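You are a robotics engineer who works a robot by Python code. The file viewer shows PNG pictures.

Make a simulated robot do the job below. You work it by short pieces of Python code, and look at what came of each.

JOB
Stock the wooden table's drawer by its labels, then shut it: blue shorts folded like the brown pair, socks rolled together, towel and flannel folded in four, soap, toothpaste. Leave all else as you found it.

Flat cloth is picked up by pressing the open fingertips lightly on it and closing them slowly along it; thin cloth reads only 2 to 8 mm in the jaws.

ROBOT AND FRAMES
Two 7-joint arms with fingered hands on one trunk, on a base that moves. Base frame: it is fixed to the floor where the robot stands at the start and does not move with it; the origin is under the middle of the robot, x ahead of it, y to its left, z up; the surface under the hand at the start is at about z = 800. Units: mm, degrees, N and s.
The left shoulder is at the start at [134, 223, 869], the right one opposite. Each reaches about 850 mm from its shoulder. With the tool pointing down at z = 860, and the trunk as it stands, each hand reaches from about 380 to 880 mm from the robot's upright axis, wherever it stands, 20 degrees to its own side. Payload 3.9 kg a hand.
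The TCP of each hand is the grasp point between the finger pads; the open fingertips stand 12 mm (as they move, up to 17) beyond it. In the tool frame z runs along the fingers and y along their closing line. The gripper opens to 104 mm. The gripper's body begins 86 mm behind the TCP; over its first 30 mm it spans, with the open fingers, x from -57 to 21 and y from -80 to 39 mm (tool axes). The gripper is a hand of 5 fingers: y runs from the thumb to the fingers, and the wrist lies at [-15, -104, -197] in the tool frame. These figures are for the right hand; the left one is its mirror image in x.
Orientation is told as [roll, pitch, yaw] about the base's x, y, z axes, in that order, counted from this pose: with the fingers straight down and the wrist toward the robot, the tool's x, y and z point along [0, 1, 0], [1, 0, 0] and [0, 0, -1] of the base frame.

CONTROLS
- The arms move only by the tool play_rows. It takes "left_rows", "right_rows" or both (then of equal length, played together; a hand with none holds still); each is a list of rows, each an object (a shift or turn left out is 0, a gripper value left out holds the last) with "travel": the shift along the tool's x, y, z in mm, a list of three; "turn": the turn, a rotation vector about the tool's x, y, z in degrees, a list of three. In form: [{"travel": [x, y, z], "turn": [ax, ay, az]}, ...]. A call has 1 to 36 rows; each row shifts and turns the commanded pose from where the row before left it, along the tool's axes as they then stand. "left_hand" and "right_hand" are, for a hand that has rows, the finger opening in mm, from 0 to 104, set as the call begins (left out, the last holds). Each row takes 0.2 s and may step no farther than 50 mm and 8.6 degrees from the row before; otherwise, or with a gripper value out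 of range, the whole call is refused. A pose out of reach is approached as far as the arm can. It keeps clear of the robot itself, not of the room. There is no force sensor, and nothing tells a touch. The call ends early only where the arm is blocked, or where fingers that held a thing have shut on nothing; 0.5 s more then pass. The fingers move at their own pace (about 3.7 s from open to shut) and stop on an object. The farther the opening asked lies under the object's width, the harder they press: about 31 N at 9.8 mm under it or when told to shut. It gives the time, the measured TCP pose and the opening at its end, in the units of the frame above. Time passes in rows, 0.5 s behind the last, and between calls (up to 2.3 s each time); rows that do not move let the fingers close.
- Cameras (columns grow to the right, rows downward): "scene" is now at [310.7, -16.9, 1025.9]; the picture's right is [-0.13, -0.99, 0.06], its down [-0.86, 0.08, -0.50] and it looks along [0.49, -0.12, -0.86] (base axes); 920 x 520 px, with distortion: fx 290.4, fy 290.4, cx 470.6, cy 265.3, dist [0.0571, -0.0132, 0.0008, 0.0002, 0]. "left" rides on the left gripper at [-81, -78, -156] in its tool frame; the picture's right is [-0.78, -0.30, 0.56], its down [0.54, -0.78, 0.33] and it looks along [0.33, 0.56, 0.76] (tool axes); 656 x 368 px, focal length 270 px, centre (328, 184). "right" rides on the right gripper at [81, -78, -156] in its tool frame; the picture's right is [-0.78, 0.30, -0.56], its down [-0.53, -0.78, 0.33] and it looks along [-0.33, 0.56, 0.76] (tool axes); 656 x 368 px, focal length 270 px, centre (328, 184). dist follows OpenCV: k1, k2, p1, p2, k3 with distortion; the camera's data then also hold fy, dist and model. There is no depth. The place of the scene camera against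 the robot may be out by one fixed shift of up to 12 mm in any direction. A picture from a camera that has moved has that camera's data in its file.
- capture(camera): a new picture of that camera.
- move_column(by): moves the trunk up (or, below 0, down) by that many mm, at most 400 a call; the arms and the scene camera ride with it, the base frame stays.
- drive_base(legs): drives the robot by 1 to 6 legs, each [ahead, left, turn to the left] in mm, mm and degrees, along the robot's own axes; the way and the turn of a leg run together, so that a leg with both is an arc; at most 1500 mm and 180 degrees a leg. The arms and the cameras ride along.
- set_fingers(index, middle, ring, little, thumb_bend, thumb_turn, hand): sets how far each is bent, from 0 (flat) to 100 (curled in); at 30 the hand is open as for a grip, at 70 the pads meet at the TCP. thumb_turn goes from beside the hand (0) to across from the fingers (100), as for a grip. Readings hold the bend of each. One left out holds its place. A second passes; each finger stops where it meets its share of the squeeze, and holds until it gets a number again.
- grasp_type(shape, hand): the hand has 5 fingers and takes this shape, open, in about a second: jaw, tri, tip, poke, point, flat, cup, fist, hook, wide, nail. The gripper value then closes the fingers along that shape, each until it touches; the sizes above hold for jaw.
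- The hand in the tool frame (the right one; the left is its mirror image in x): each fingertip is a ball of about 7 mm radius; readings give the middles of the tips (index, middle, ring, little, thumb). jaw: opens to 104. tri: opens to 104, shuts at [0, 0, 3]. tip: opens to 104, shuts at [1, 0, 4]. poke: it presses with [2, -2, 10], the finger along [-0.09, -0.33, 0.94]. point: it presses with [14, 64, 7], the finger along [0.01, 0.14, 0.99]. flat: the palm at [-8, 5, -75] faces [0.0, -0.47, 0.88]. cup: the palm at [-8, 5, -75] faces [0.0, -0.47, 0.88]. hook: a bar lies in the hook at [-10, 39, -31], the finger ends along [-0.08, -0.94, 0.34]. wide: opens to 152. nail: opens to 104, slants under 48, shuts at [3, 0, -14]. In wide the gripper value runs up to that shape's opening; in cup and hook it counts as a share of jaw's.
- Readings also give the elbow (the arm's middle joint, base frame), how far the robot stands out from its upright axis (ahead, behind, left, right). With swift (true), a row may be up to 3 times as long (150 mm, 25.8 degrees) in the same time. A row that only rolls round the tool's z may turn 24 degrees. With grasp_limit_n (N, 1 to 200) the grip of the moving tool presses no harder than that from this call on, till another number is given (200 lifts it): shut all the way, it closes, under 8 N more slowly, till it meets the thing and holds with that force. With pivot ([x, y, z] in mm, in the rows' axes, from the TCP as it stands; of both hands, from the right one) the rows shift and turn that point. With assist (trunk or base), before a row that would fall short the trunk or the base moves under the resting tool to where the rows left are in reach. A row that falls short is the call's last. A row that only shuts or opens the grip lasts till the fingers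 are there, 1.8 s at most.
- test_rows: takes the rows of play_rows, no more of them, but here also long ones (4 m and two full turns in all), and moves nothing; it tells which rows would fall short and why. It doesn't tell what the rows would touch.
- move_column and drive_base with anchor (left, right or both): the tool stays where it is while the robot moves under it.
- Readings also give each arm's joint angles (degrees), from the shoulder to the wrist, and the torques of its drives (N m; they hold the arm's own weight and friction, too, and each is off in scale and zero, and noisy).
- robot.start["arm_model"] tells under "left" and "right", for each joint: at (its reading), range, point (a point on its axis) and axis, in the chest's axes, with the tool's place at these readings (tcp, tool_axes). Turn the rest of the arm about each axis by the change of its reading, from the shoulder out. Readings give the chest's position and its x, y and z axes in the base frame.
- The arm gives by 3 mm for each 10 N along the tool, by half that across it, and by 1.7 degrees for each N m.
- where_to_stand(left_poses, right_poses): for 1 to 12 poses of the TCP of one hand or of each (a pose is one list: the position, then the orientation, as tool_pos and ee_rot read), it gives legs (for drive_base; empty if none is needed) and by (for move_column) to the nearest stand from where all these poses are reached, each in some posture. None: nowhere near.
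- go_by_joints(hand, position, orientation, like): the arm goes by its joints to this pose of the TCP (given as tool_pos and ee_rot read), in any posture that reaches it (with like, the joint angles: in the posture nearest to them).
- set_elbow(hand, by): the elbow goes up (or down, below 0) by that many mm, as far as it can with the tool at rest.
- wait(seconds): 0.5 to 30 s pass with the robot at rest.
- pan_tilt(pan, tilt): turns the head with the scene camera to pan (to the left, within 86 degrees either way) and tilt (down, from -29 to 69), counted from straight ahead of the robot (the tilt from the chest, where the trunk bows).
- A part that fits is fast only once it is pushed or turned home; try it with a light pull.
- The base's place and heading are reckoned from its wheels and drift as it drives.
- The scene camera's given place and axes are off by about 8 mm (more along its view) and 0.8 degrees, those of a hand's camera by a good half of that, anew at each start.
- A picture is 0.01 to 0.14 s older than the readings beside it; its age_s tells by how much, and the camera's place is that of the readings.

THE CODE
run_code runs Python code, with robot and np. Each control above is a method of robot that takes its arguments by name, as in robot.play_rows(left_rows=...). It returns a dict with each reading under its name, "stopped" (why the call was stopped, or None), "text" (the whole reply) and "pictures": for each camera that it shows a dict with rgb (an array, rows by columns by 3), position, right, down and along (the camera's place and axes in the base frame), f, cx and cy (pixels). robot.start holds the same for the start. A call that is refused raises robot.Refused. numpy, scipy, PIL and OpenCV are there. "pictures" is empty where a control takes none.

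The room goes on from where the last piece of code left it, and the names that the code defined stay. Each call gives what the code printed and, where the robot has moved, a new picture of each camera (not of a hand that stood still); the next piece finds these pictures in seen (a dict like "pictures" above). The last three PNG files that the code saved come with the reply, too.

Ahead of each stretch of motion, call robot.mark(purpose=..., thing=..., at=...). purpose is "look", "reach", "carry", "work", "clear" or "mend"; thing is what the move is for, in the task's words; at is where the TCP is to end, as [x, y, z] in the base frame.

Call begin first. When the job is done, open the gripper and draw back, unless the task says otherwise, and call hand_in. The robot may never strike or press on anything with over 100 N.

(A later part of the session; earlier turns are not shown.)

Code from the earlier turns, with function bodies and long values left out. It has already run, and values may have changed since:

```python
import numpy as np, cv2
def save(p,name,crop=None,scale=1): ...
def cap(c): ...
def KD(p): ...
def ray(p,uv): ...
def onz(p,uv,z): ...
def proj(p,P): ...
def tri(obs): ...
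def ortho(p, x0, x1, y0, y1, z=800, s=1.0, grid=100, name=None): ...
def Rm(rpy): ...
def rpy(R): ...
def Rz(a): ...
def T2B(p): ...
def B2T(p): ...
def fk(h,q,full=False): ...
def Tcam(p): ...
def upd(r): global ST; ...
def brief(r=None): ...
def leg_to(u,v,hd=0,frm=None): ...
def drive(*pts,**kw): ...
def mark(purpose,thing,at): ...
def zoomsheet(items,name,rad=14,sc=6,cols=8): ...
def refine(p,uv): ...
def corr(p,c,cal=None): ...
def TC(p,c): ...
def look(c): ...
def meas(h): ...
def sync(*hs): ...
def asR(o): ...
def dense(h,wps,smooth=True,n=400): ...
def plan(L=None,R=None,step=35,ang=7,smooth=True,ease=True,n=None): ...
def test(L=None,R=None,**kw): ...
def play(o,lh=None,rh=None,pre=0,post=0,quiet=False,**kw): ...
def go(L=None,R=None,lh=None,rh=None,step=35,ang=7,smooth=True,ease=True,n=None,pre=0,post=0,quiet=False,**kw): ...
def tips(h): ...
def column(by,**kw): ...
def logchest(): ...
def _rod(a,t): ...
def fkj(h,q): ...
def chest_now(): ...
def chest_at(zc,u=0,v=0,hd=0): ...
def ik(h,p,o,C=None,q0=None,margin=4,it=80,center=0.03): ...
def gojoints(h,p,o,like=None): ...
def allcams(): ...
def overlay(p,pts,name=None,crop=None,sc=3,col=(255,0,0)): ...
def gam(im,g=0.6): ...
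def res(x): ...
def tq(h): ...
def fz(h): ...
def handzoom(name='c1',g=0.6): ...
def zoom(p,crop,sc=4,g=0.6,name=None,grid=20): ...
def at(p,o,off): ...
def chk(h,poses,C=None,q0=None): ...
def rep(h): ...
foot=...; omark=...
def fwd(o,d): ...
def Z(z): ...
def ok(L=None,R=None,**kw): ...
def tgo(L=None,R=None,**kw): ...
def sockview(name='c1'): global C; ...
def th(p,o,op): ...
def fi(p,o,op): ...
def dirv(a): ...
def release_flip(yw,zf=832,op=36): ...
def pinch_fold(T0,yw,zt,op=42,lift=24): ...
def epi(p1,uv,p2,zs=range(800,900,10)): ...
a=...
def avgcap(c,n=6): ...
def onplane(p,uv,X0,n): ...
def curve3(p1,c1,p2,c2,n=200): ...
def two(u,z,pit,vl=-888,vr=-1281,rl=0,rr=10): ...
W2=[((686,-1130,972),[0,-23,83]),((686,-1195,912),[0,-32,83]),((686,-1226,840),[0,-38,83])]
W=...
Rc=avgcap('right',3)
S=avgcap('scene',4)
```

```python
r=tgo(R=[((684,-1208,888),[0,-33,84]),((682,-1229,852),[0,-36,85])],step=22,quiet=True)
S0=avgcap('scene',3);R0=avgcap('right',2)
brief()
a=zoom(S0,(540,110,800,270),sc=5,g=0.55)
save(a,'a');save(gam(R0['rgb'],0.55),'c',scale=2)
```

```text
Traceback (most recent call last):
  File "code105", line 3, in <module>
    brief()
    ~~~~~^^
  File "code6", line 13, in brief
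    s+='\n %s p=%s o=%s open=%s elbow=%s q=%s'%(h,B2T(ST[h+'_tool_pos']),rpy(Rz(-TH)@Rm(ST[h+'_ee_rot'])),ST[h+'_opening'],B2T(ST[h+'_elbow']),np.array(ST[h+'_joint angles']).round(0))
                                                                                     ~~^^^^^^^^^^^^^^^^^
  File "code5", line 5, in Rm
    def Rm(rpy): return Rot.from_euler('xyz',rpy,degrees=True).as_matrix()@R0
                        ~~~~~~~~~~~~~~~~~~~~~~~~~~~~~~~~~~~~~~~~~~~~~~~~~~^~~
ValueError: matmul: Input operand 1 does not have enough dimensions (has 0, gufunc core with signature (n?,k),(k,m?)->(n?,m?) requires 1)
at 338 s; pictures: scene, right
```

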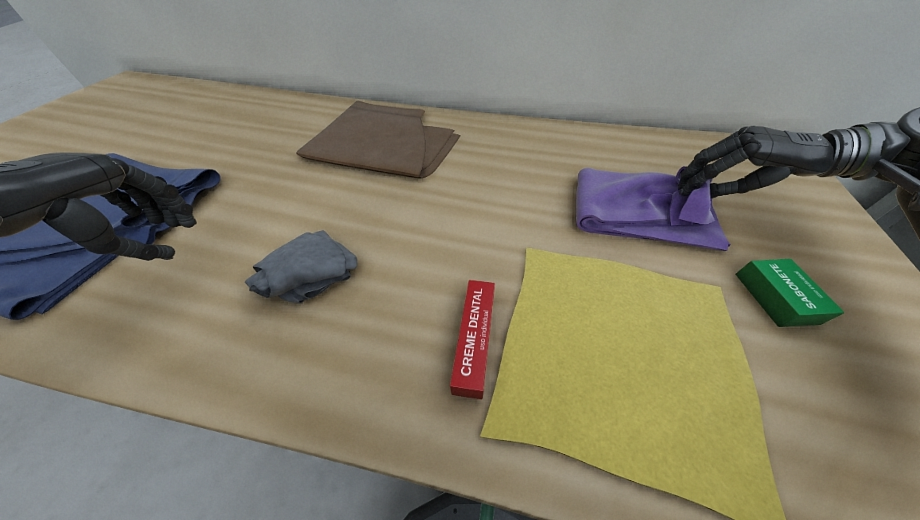

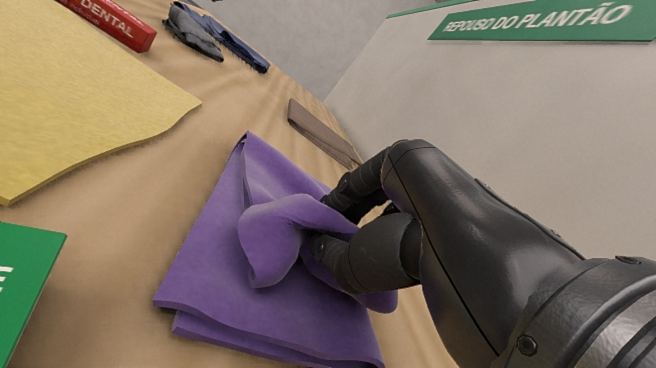

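```python
Rimg=R0
R0=np.array([[0,1,0],[1,0,0],[0,0,-1.]])
import types,dis
used=set()
def names(c):
    s={i.argval for i in dis.get_instructions(c) if i.opname=='LOAD_GLOBAL'}
    for k in c.co_consts:
        if isinstance(k,types.CodeType): s|=names(k)
    return s
G=globals()
for k,f in list(G.items()):
    if isinstance(f,types.FunctionType) and f.__globals__ is G: used|=names(f.__code__)
print(sorted(n for n in used if n in G and not callable(G[n]) and not isinstance(G[n],types.ModuleType)))
print(sorted(n for n in used if n in G and callable(G[n])))
brief()
save(zoom(S0,(540,110,800,270),sc=5,g=0.55),'a');save(gam(Rimg['rgb'],0.55),'c',scale=2)
```

```text
['AM', 'C', 'CAL', 'CH', 'CMD', 'FT', 'O2', 'P4', 'PS', 'R0', 'ST', 'TH', 'TIPS', '_AX', '_PT', 'keys', 'robot']
['B2T', 'KD', 'PchipInterpolator', 'Rm', 'Rot', 'Rz', 'Slerp', 'T2B', 'TC', 'Tcam', 'Z', '_rod', 'allcams', 'asR', 'at', 'brief', 'cap', 'chest_now', 'corr', 'dense', 'dirv', 'fi', 'fkj', 'gam', 'go', 'ik', 'leg_to', 'logchest', 'look', 'meas', 'names', 'ok', 'onz', 'ortho', 'plan', 'play', 'proj', 'ray', 'rep', 'rpy', 'save', 'sync', 'tgo', 'th', 'tips', 'tq', 'tri', 'upd', 'zoom']
t=337.3 stopped=None base(T)=[   2.8 -997.5] hd=10.9 chest=[  51.6 -989.1  990.4] trunk=[-115.0, 276.0] out=[680.0, 440.0, 620.0, 610.0]
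 left p=[ 406.5 -563.1  899. ] o=[ -0.1 -14.8   7.4] open=27.2 elbow=[ -16.1 -441.8 1002. ] q=[ 60.  94. -28. 131.  71. -60.  42.]
 right p=[  683.4 -1229.3   849.6] o=[ -0.1 -35.8  85. ] open=1.3 elbow=[  379.8 -1401.8   908. ] q=[ 82.  51. -42.  46. 131. -90. -80.]
at 338 s; pictures: a.png, c.png
```

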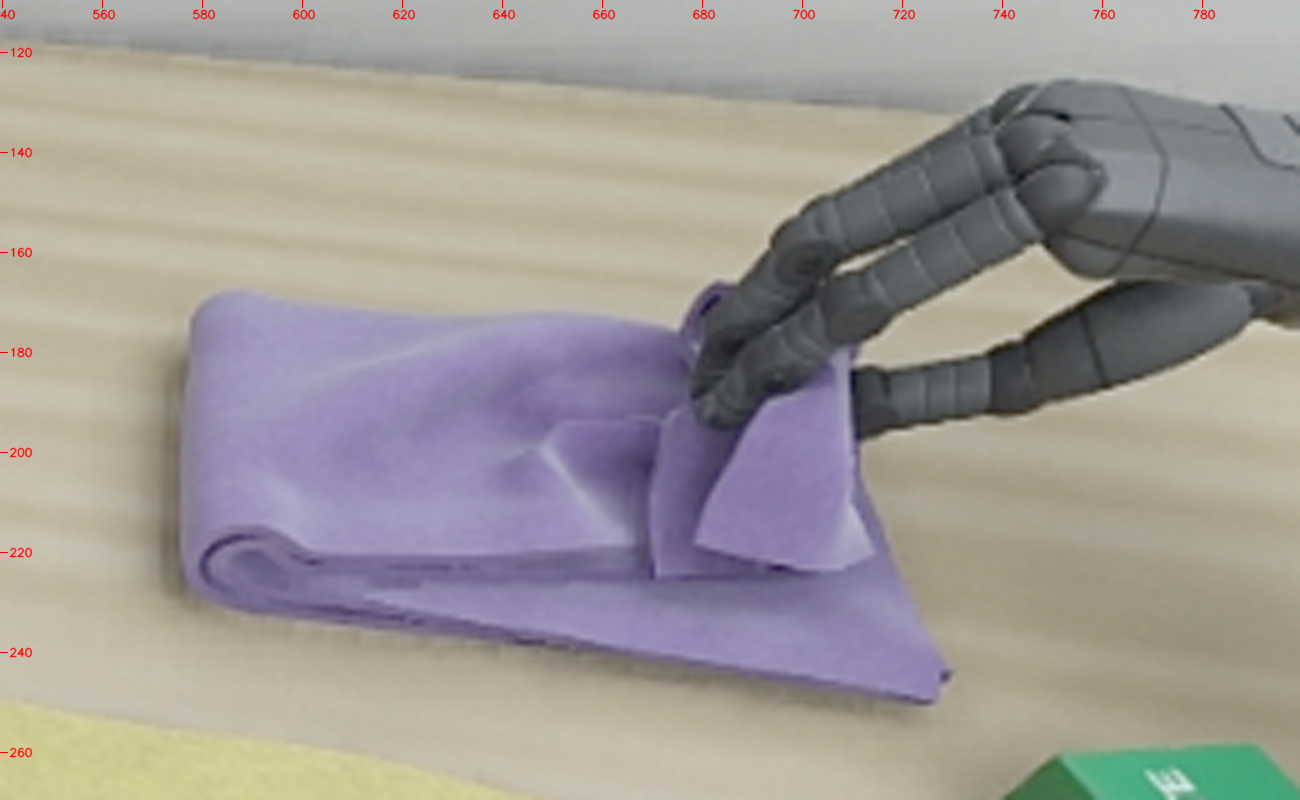

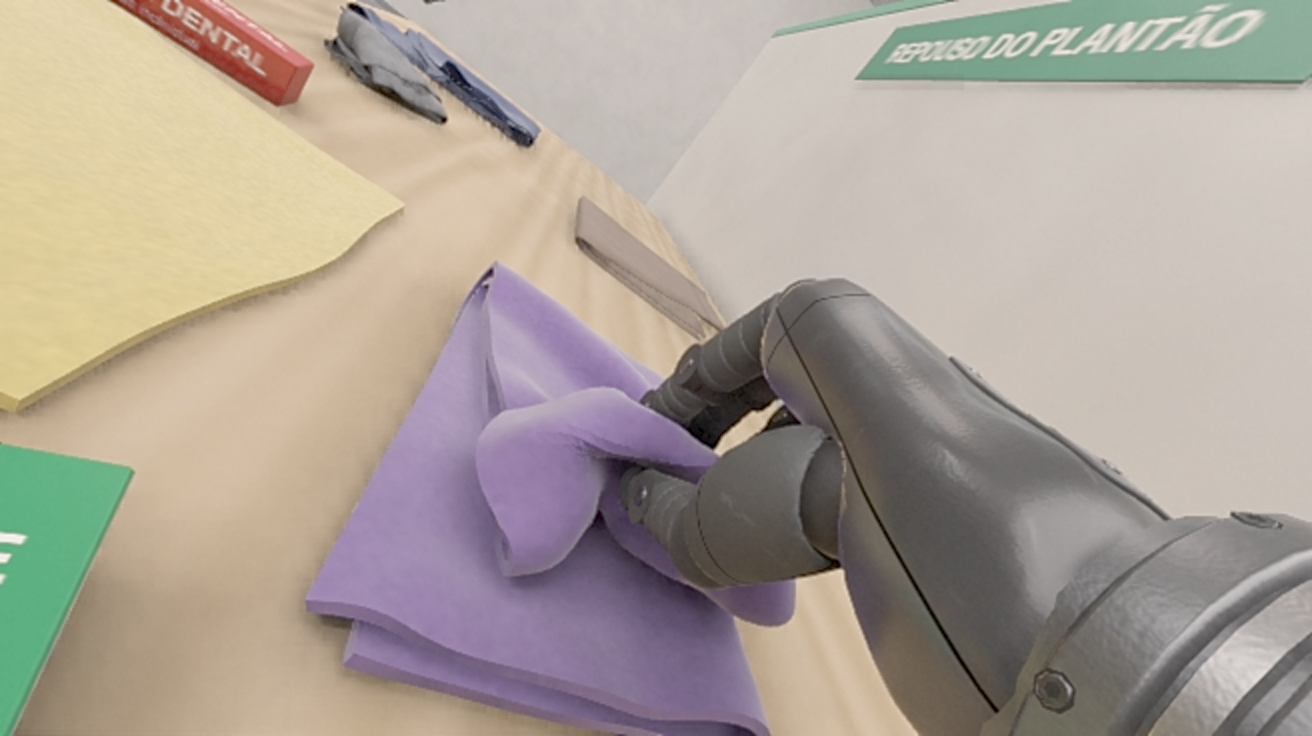

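```python
mark('clear','towel',(672,-1325,850))
r=tgo(R=[((682,-1233,856),[0,-30,85])],rh=40,n=7,ease=False,quiet=True)
S0=avgcap('scene',3);Ri=avgcap('right',2)
save(zoom(S0,(540,110,800,270),sc=5,g=0.55),'a');save(gam(Ri['rgb'],0.55),'c',scale=2);print(tips('right'))
```

```text
[[  680.1 -1206.6   863.9]
 [  697.4 -1208.6   864.6]
 [  713.9 -1211.8   866.8]
 [  727.6 -1216.    879.5]
 [  681.6 -1255.2   838.2]]
at 340 s; pictures: scene, right, a.png, c.png
```

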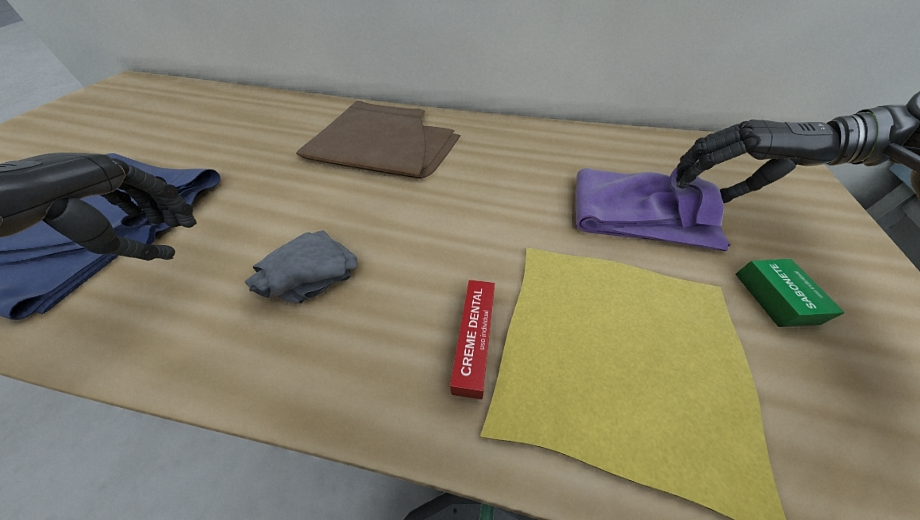

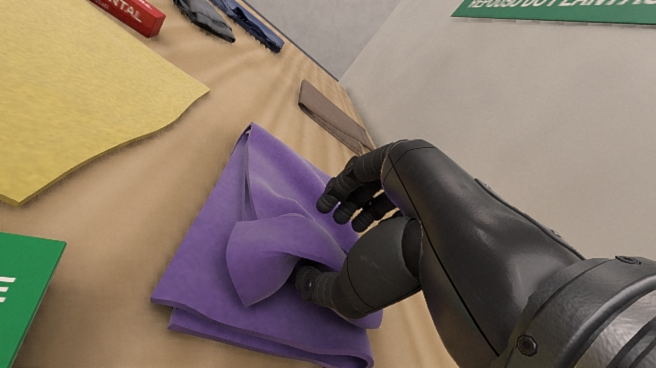

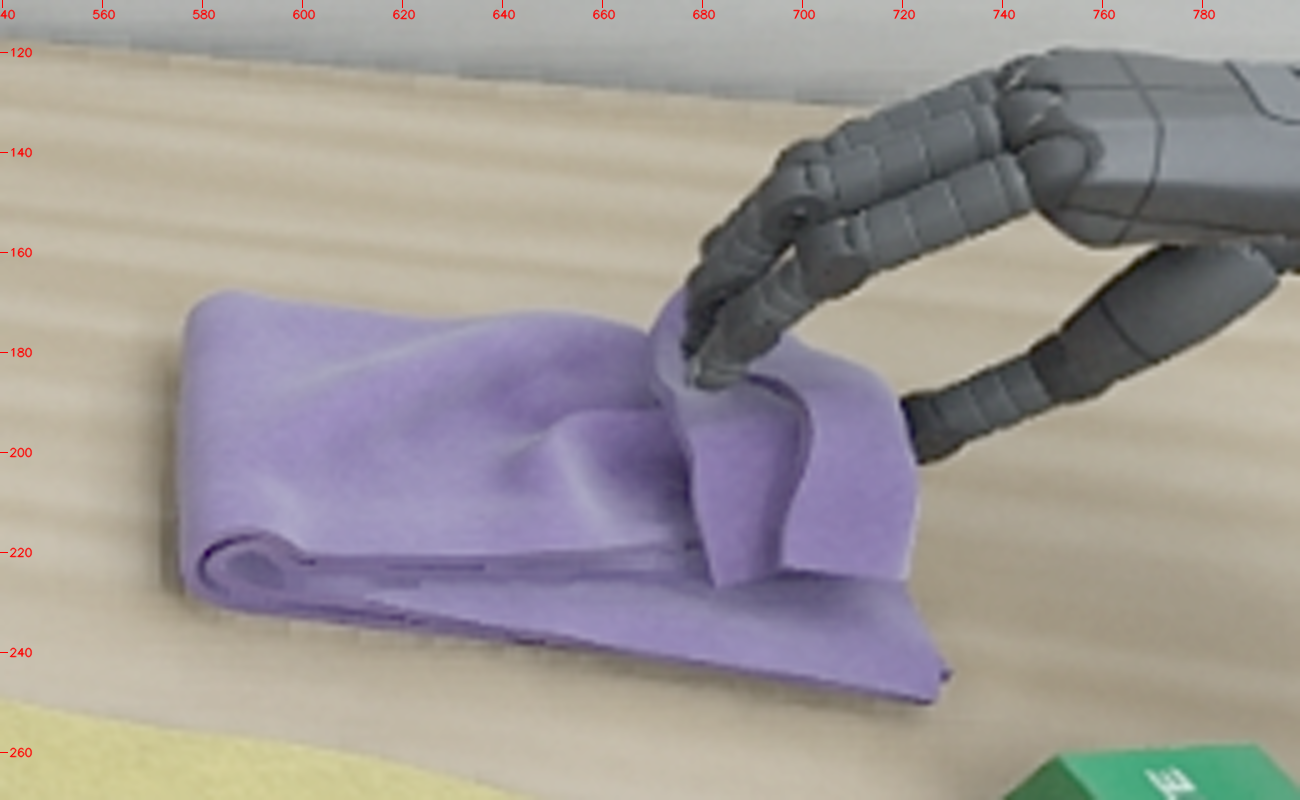

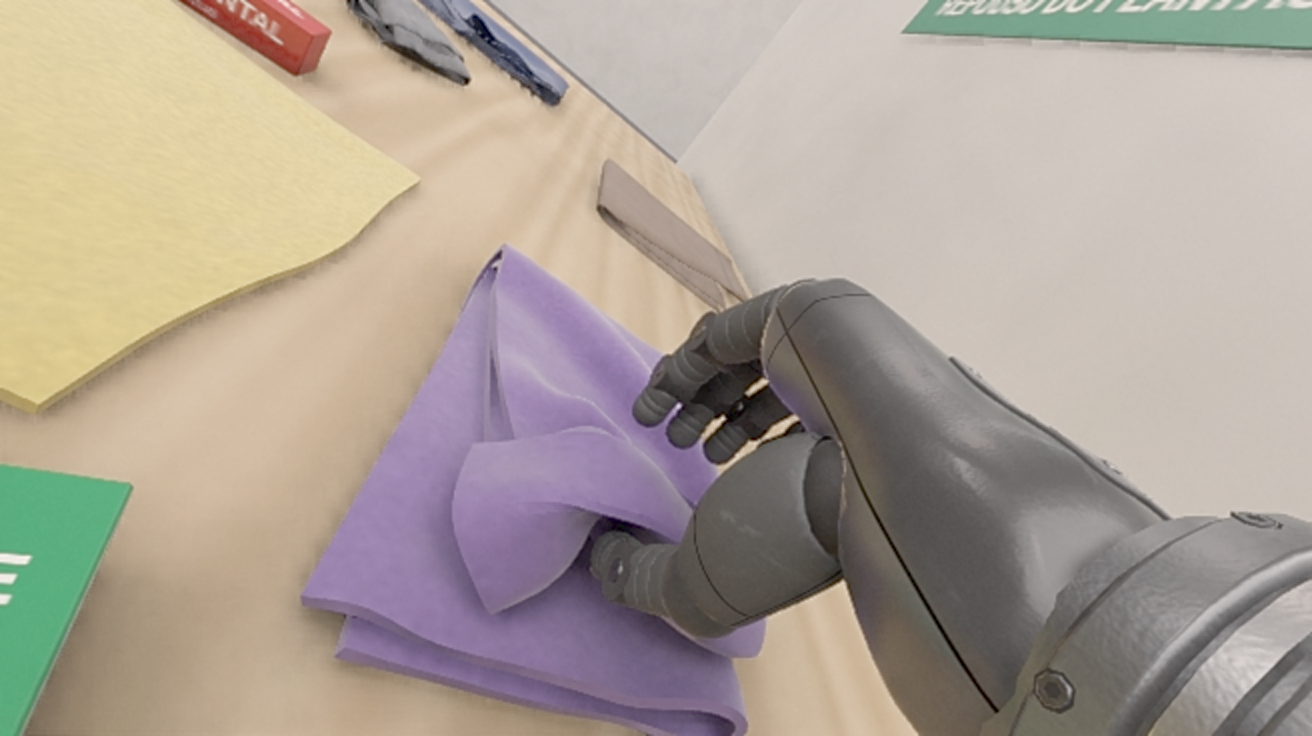

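```python
mark('work','towel',(668,-1345,832))
op=64
Wp=[fi((677,-1200,862),[0,-20,85],48),fi((672,-1192,838),[0,-8,85],op),fi((670,-1215,831),[0,-2,85],op),fi((668,-1262,829),[0,2,85],op),fi((666,-1312,826),[0,3,85],op)]
for w in Wp: print(w)
r=tgo(R=Wp,rh=op,step=11,ang=5,quiet=True)
S0=avgcap('scene',3);Ri=avgcap('right',2)
save(zoom(S0,(540,110,800,270),sc=5,g=0.55),'a');save(gam(Ri['rgb'],0.55),'c',scale=2);print(tips('right'));brief()
```

```text
(array([  674.3, -1230.9,   855. ]), [0, -20, 85])
(array([  668.5, -1231.5,   836.5]), [0, -8, 85])
(array([  666.5, -1254.5,   833.6]), [0, -2, 85])
(array([  664.6, -1301.2,   834.4]), [0, 2, 85])
(array([  662.6, -1351.1,   832.1]), [0, 3, 85])
[[  661.4 -1312.2   824.8]
 [  678.2 -1313.1   825.1]
 [  693.9 -1314.4   828.5]
 [  710.3 -1313.2   840.9]
 [  660.4 -1391.3   829.9]]
t=343.5 stopped=None base(T)=[   2.8 -997.5] hd=10.9 chest=[  51.6 -989.1  989.8] trunk=[-115.0, 276.0] out=[650.0, 440.0, 620.0, 620.0]
 left p=[ 406.5 -563.2  899.1] o=[ -0.1 -14.9   7.4] open=27.2 elbow=[ -15.8 -440.8 1001. ] q=[ 60.  94. -28. 131.  71. -60.  42.]
 right p=[  664.  -1351.2   831.2] o=[ 0.   2.8 85.1] open=63.7 elbow=[  377.  -1417.6   962. ] q=[  97.   56.  -57.   47.  103. -101.  -79.]
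at 344 s; pictures: scene, right, a.png, c.png
```

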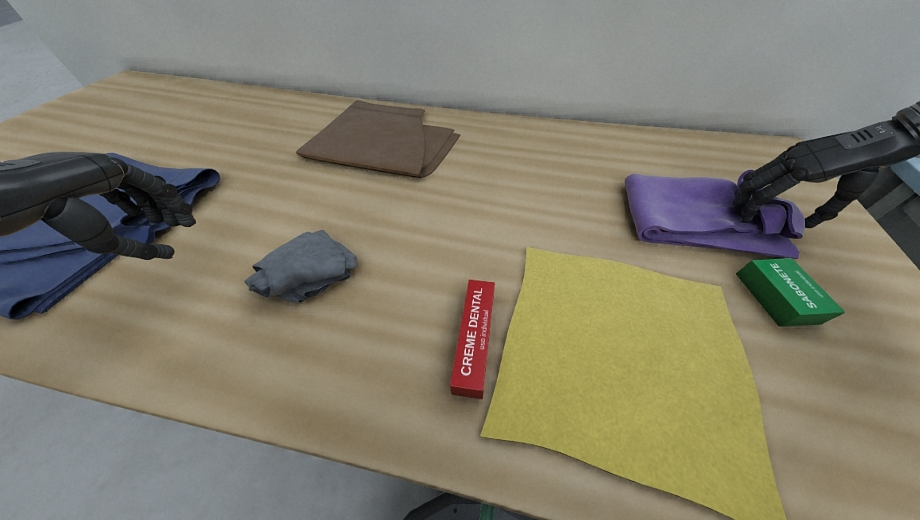

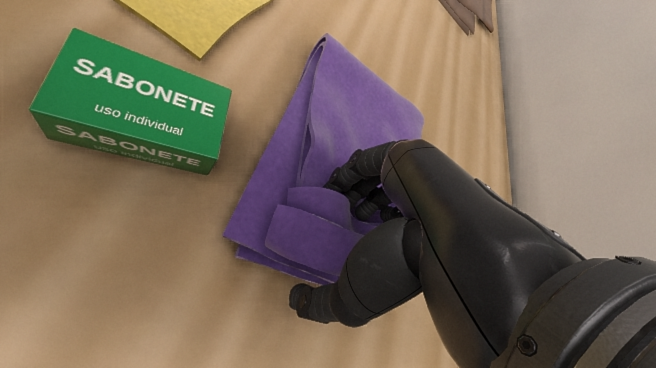

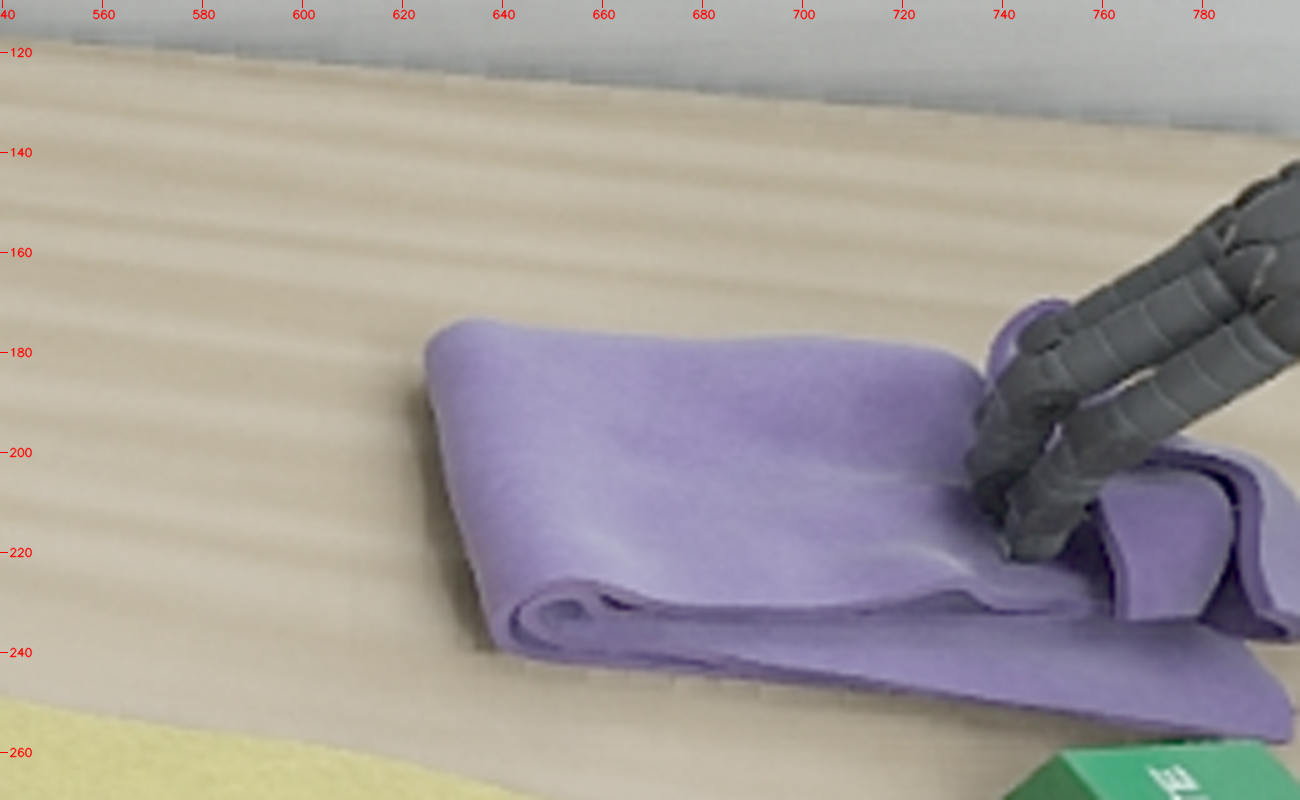

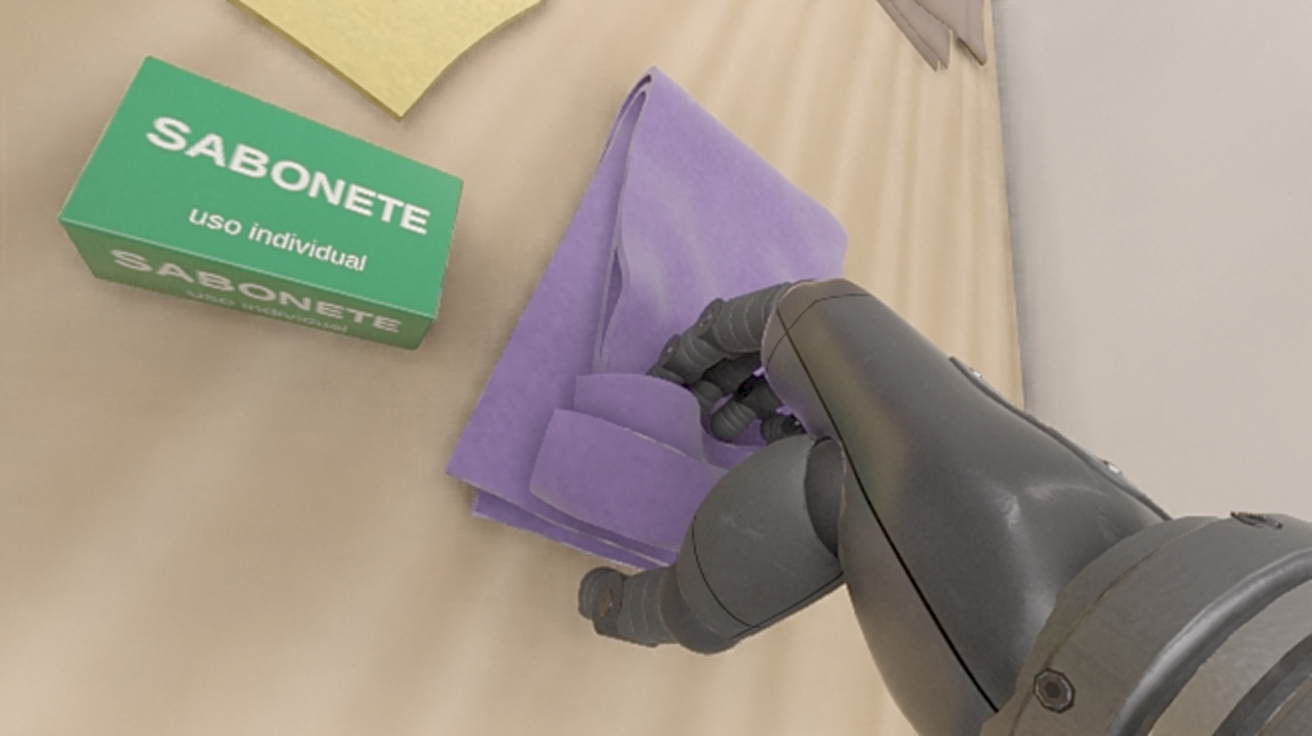

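```python
print('fold near',onz(S0,(639,236),812),'fold far',onz(S0,(625,182),822),'near right',onz(S0,(797,257),808),onz(Ri,(223,236),808),onz(Ri,(326,34),818))
print(tri([(S0,(763,233)),(Ri,(288,188))]),tri([(S0,(791,234)),(Ri,(277,205))]))
oL=[0,-18,-42]
WL=[((470,-720,915),[0,-15,-5]),((590,-1030,905),[0,-17,-30]),((655,-1195,862),oL),((664,-1207,836),oL)]
chk('left',WL+[((664,-1207,822),oL)])
print(ok(L=WL))
```

```text
fold near [  608.  -1155.3   812. ] fold far [  737.5 -1145.3   822. ] near right [  608.7 -1374.9   808. ] [  604.4 -1371.8   808. ] [  611.8 -1136.    818. ]
(array([  630.2, -1325.8,   827.1]), [0.8, 0.8]) (array([  621.6, -1348.1,   840. ]), [0.9, 0.9])
   l [ 470 -720  915] [0, -15, -5] err 0.0 [ 91.  58. -51. 130.  61. -83.  49.] elb [ 174. -463.  944.] wr [ 320. -692. 1079.]
   l [  590 -1030   905] [0, -17, -30] err 0.0 [102.   8. -70.  94.  51. -69.  44.] elb [ 358. -671.  963.] wr [ 461. -938. 1063.]
   l [  655 -1195   862] [0, -18, -42] err 4.5 [109. -19. -89.  50.  72. -39.  25.] elb [ 365. -827. 1000.] wr [  543. -1072.  1014.]
   l [  664 -1207   836] [0, -18, -42] err 15.3 [106. -19. -90.  50.  67. -35.  27.] elb [ 365. -826.  980.] wr [  544. -1071.   982.]
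   l [  664 -1207   822] [0, -18, -42] err 15.4 [104. -19. -90.  50.  65. -34.  28.] elb [ 365. -827.  970.] wr [  544. -1071.   968.]
NOT OK 22 ["left hand would fall short: row 22 (row 22: the arm would meet the robot's body; short by 11.0 mm and 0.0 degrees; no clear posture reaches the last pose from here; it does with the base 100.0 mm ahead and 0.0 to the left; it does with the tool turned by [4.0, -14.0, 3.0] degrees about the base axes; with assist the robot looks for a place from which the rows are in reach)"]
False
at 344 s; pictures: scene
```

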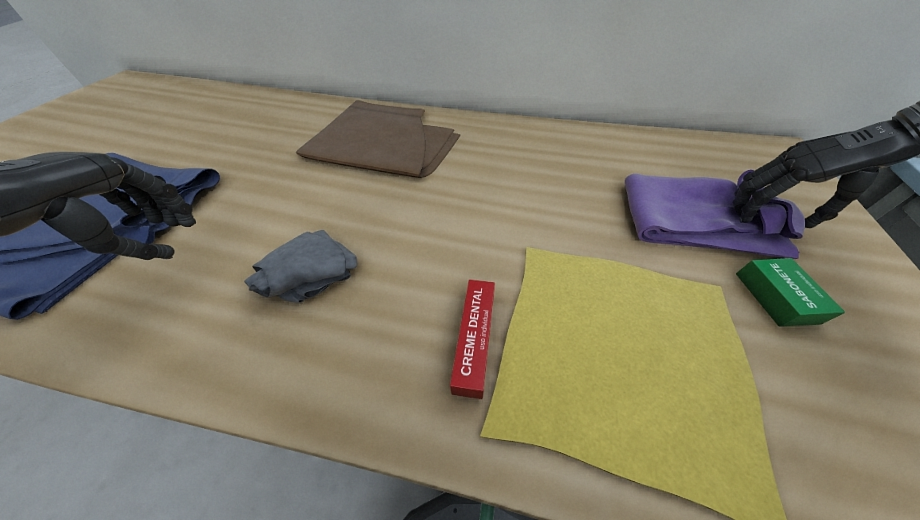

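```python
for oL in ([0,-30,-50],[0,-30,-60],[0,-34,-55]):
    WL=[((470,-720,915),[0,-18,-8]),((590,-1030,905),[0,-25,-38]),((655,-1190,862),oL),((662,-1203,824),oL)]
    chk('left',WL[2:]);print(ok(L=WL))
```

```text
l [  655 -1190   862] [0, -30, -50] err 0.0 [ 94. -14. -71.  58.  58. -36.  11.] elb [ 365. -798.  925.] wr [  545. -1036.   981.]
   l [  662 -1203   824] [0, -30, -50] err 0.0 [ 93. -17. -76.  52.  61. -29.   9.] elb [ 362. -814.  917.] wr [  552. -1049.   943.]
True
   l [  655 -1190   862] [0, -30, -60] err 0.0 [ 94. -16. -66.  50.  81. -37. -18.] elb [ 364. -807.  924.] wr [  573. -1019.   981.]
   l [  662 -1203   824] [0, -30, -60] err 0.3 [ 92. -19. -69.  43.  86. -33. -26.] elb [ 359. -826.  915.] wr [  580. -1032.   942.]
True
   l [  655 -1190   862] [0, -34, -55] err 0.0 [ 92. -13. -70.  57.  69. -30.  -2.] elb [ 364. -790.  915.] wr [  554. -1020.   967.]
   l [  662 -1203   824] [0, -34, -55] err 0.0 [ 91. -16. -74.  51.  73. -25.  -8.] elb [ 360. -808.  905.] wr [  561. -1033.   929.]
True
at 344 s; pictures: scene
```

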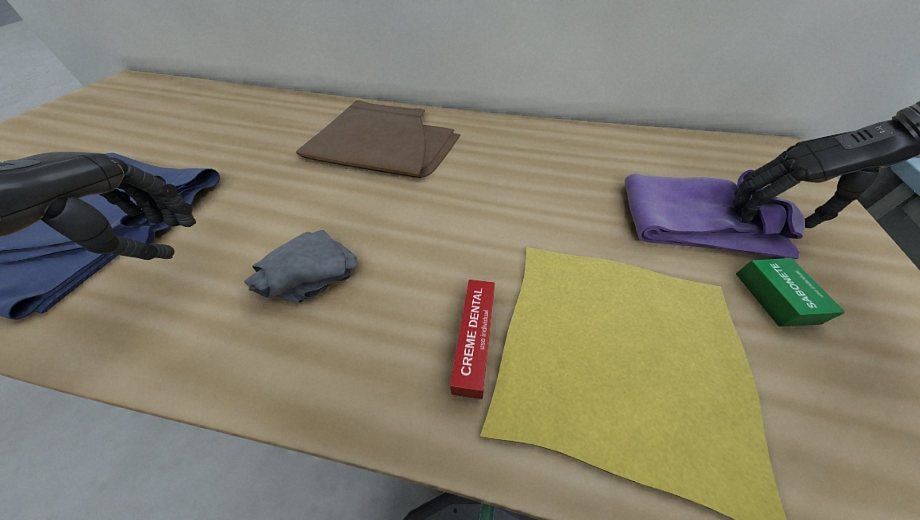

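```python
oL=[0,-30,-50]
mark('mend','towel',(664,-1205,825))
WL=[((470,-720,918),[0,-18,-8]),((590,-1030,910),[0,-25,-38]),((657,-1192,866),oL),((664,-1205,840),oL)]
r=tgo(L=WL,lh=8,step=42,quiet=True)
r=tgo(L=[((664,-1205,825),oL)],n=3,quiet=True);rep('left')
mark('mend','towel',(680,-1450,845))
Wp=[fi((672,-1312,831),[0,3,85],70),fi((682,-1335,832),[0,3,85],84),fi((682,-1372,831),[0,3,85],90)]
r=tgo(R=Wp,rh=90,step=10,quiet=True)
S0=avgcap('scene',3);Ri=avgcap('right',2);Li=avgcap('left',2)
save(zoom(S0,(600,110,880,290),sc=5,g=0.55),'a');save(gam(np.vstack([Ri['rgb'],Li['rgb']]),0.55),'c',scale=1.7);print(tips('right'));brief()
```

```text
left cmd [  664. -1205.   825.] err [ 1.4 -0.1  0.8] open 8.6 tq [15.8 -2.5  3.5  1.2]
[[  667.8 -1218.    828.2]
 [  681.1 -1206.7   828.1]
 [  693.7 -1195.2   831.3]
 [  659.9 -1199.1   818.5]]
NOT OK 9 ['right hand would fall short: row 7, 8, 9 (row 7: the arm is stretched; short by 6.0 mm and 0.0 degrees; the last pose is in reach with the trunk moved by -50.0 mm; with assist the robot looks for a place from which the rows are in reach)']
Traceback (most recent call last):
  File "code111", line 8, in <module>
    r=tgo(R=Wp,rh=90,step=10,quiet=True)
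  File "code41", line 10, in tgo
    if not ok(L,R,**kw): raise RuntimeError('out of reach, nothing moved')
                         ^^^^^^^^^^^^^^^^^^^^^^^^^^^^^^^^^^^^^^^^^^^^^^^^^
RuntimeError: out of reach, nothing moved
at 350 s; pictures: scene, left
```

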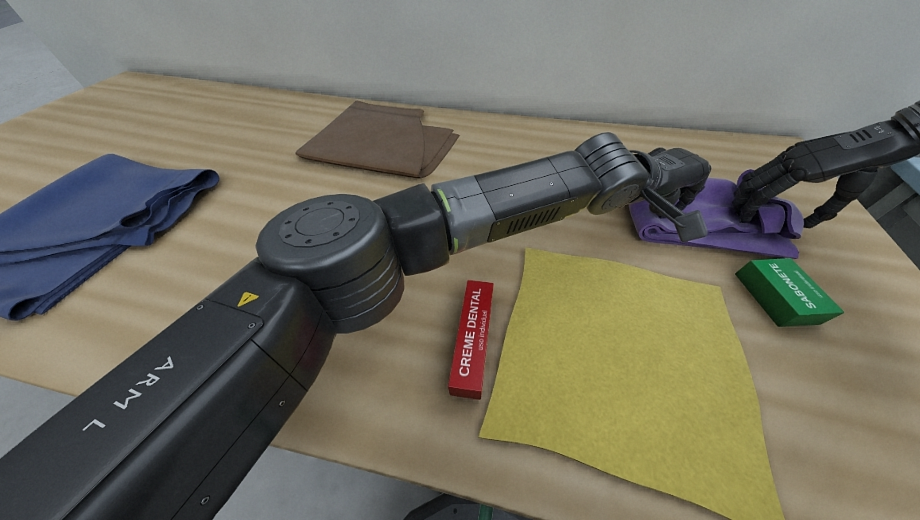

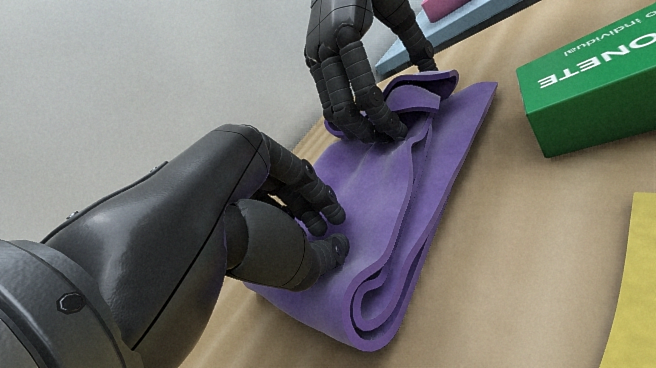

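```python
mark('mend','towel',(664,-1150,822))
r=tgo(L=[((664,-1205,821.5),oL)],R=[fi((678,-1314,830.5),[0,3,82],64)],n=3,quiet=True);rep('left')
r=tgo(L=[((664,-1160,821.5),oL)],step=10,quiet=True);rep('left')
S0=avgcap('scene',3);Ri=avgcap('right',2);Li=avgcap('left',2)
save(zoom(S0,(570,110,850,290),sc=5,g=0.55),'a');save(gam(np.vstack([Ri['rgb'],Li['rgb']]),0.55),'c',scale=1.7);print(tips('right'))
```

```text
left cmd [  664.  -1205.    821.5] err [ 2.1 -0.2  1.1] open 7.4 tq [16.1 -2.   3.   1.5]
[[  667.6 -1216.    824.3]
 [  680.8 -1205.6   824.9]
 [  690.6 -1190.    824.8]
 [  663.3 -1203.    818.9]]
left cmd [  664.  -1160.    821.5] err [ 0.8 -2.7  1. ] open 1.9 tq [16.9 -0.3  3.3  0.2]
[[  666.  -1173.1   822.8]
 [  678.9 -1162.7   823.4]
 [  687.7 -1148.5   823.3]
 [  662.1 -1162.3   820.1]]
[[  674.3 -1313.5   829.1]
 [  690.9 -1316.    828.8]
 [  706.7 -1317.2   833.6]
 [  723.1 -1317.1   845.1]
 [  669.2 -1392.4   834.2]]
at 354 s; pictures: scene, right, left, a.png, c.png
```

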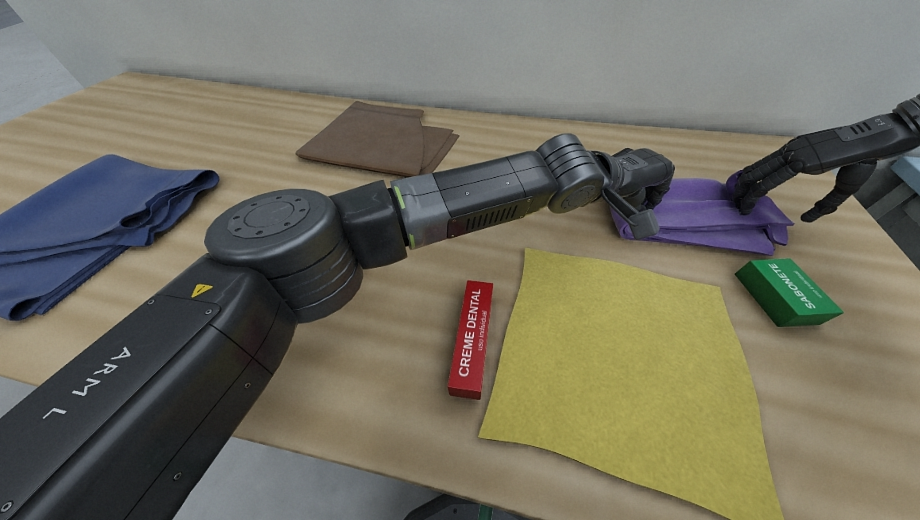

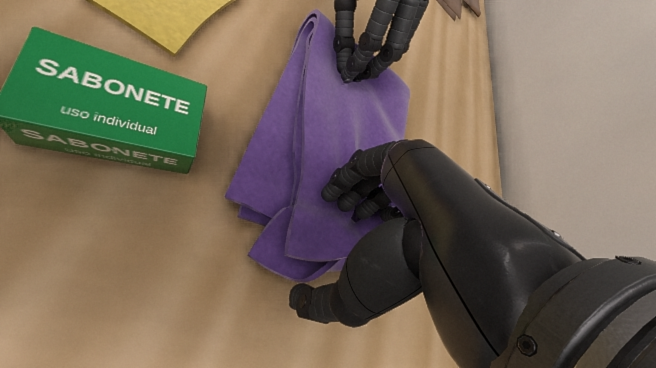

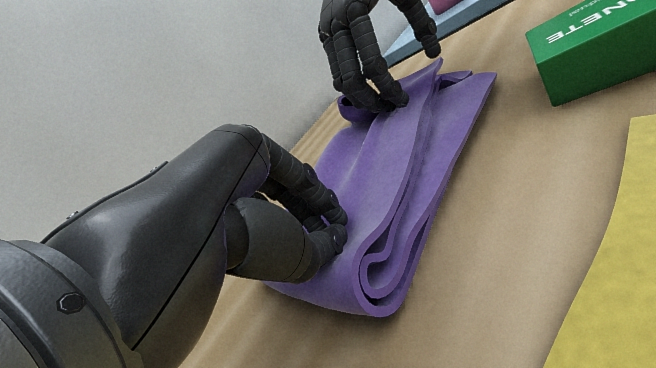

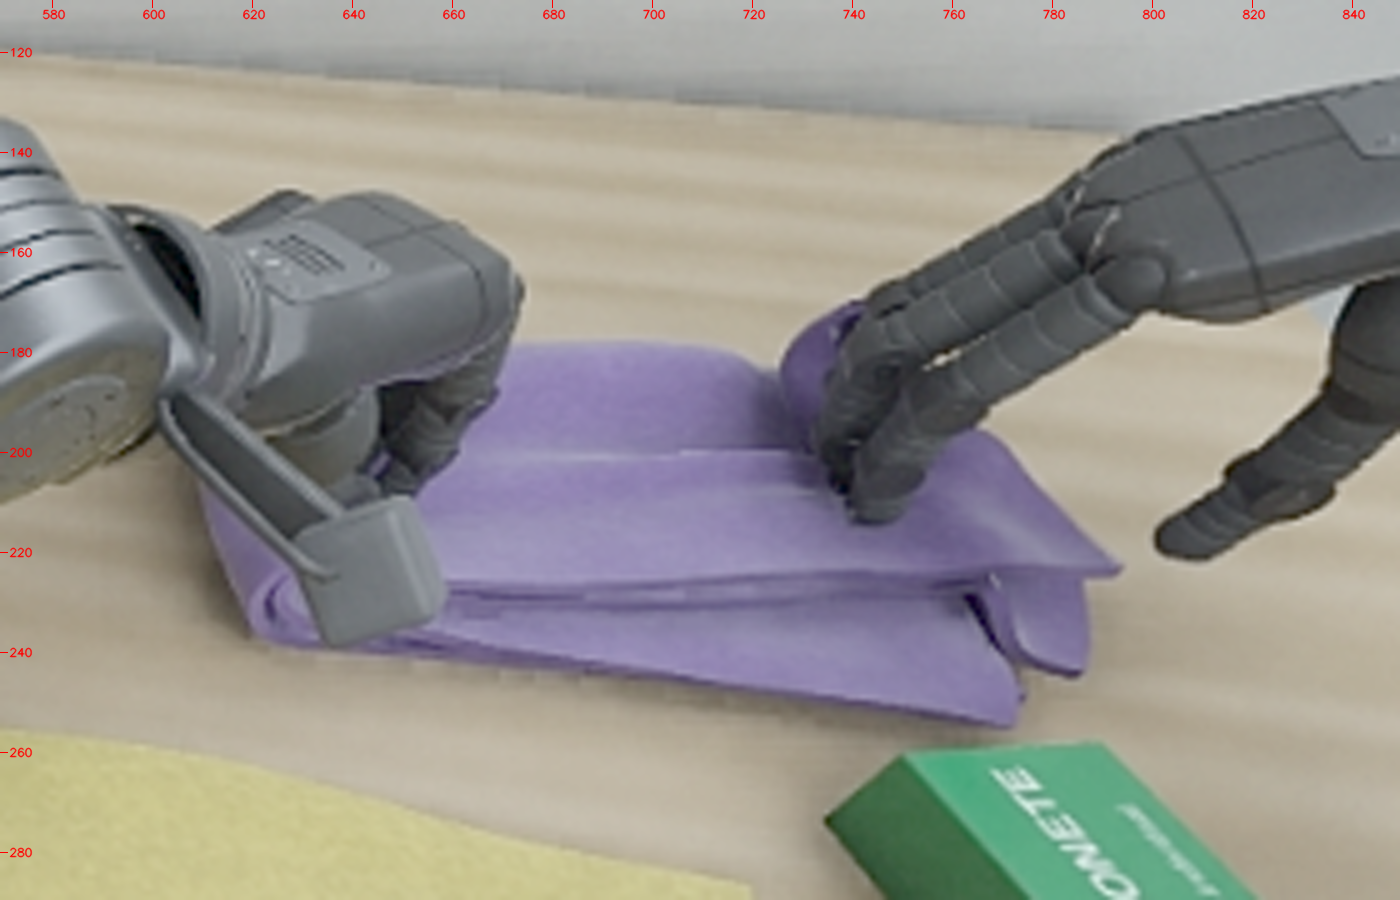

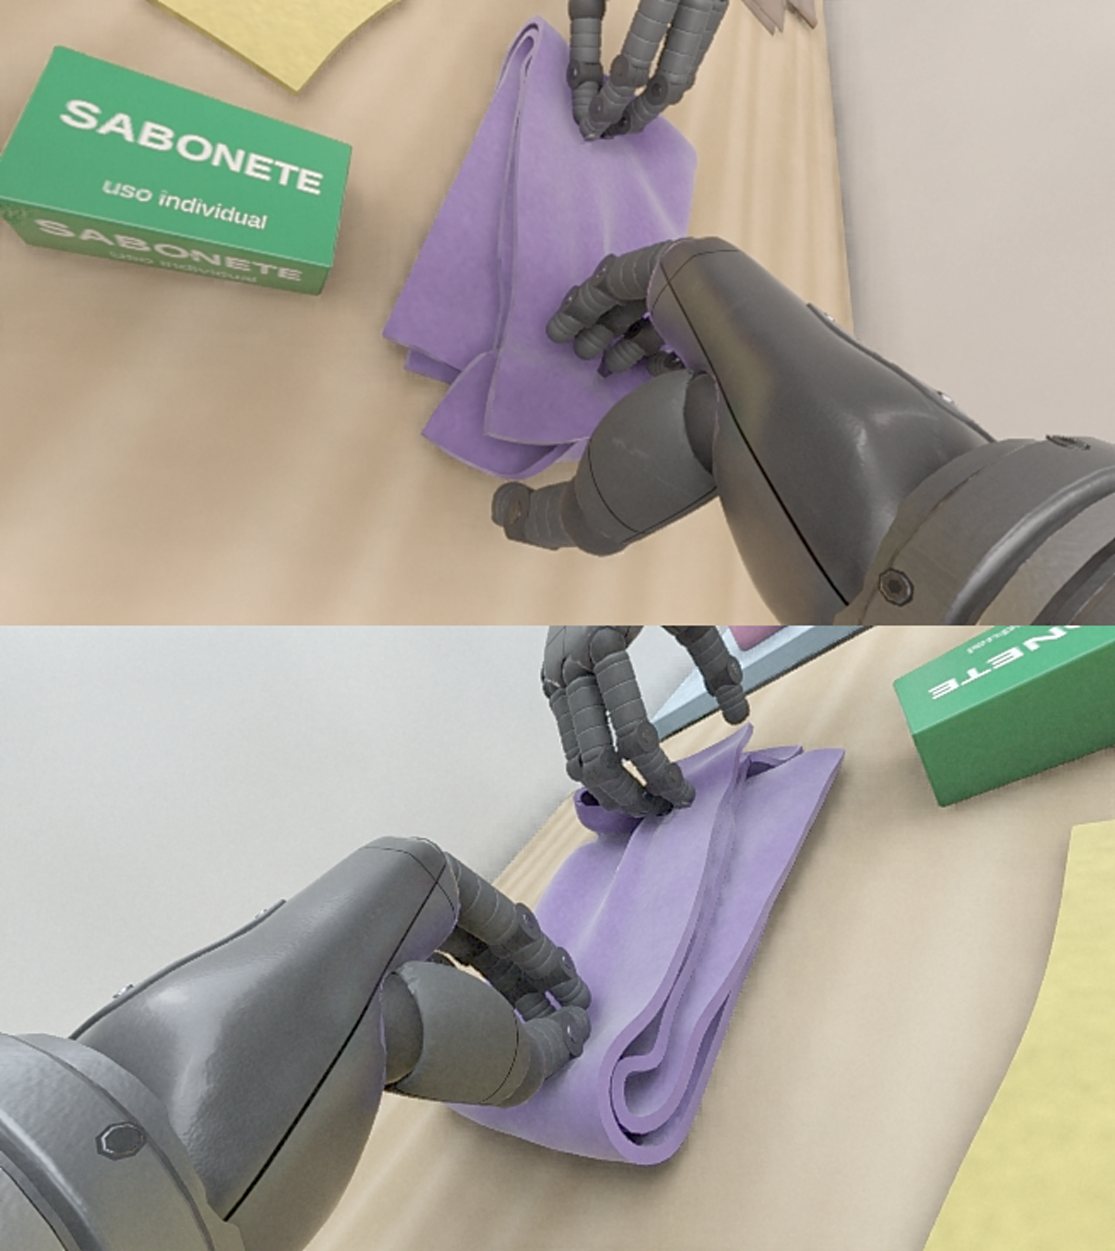

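```python
brief()
S0=avgcap('scene',4);Ri=avgcap('right',3);Li=avgcap('left',3)
print('lower NR',tri([(S0,(772,254)),(Ri,(226,197))]),'inner corner',tri([(S0,(786,244)),(Ri,(248,255))]),'outer corner',tri([(S0,(794,224)),(Ri,(285,256))]))
print('fold near',onz(S0,(620,232),812),onz(Li,(378,317),806),'curl',tri([(S0,(726,184)),(Li,(340,108))]))
bx=(560,860,-1420,-1060)
save(np.hstack([omark(S0,bx,np.vstack([foot('right'),foot('left')]),z=818,s=2),omark(Ri,bx,np.vstack([foot('right'),foot('left')]),z=818,s=2)]),'a')
save(gam(Li['rgb'][20:200,280:520],0.5),'b',scale=5)
```

```text
t=353.7 stopped=None base(T)=[   2.8 -997.5] hd=10.9 chest=[  52.8 -991.7  990.5] trunk=[-115.0, 276.0] out=[670.0, 440.0, 280.0, 630.0]
 left p=[  664.8 -1162.7   822.5] o=[  0.  -30.  -50.2] open=1.9 elbow=[ 370.7 -763.5  948. ] q=[100.  -8. -88.  61.  68. -23.  17.]
 right p=[  674.8 -1352.6   835.5] o=[ 0.1  2.8 82.1] open=64.6 elbow=[  381.6 -1411.5   967. ] q=[  98.   54.  -57.   44.  101. -100.  -77.]
lower NR (array([  606.7, -1342.5,   809.7]), [0.5, 0.5]) inner corner (array([  637. , -1375.3,   805.9]), [0.6, 0.6]) outer corner (array([  654.1, -1373.1,   832.1]), [0.5, 0.5])
fold near [  613.3 -1129.2   812. ] [  611.5 -1125.2   806. ] curl (array([  703.9, -1277.2,   860.5]), [2.8, 2.8])
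at 354 s; pictures: a.png, b.png
```

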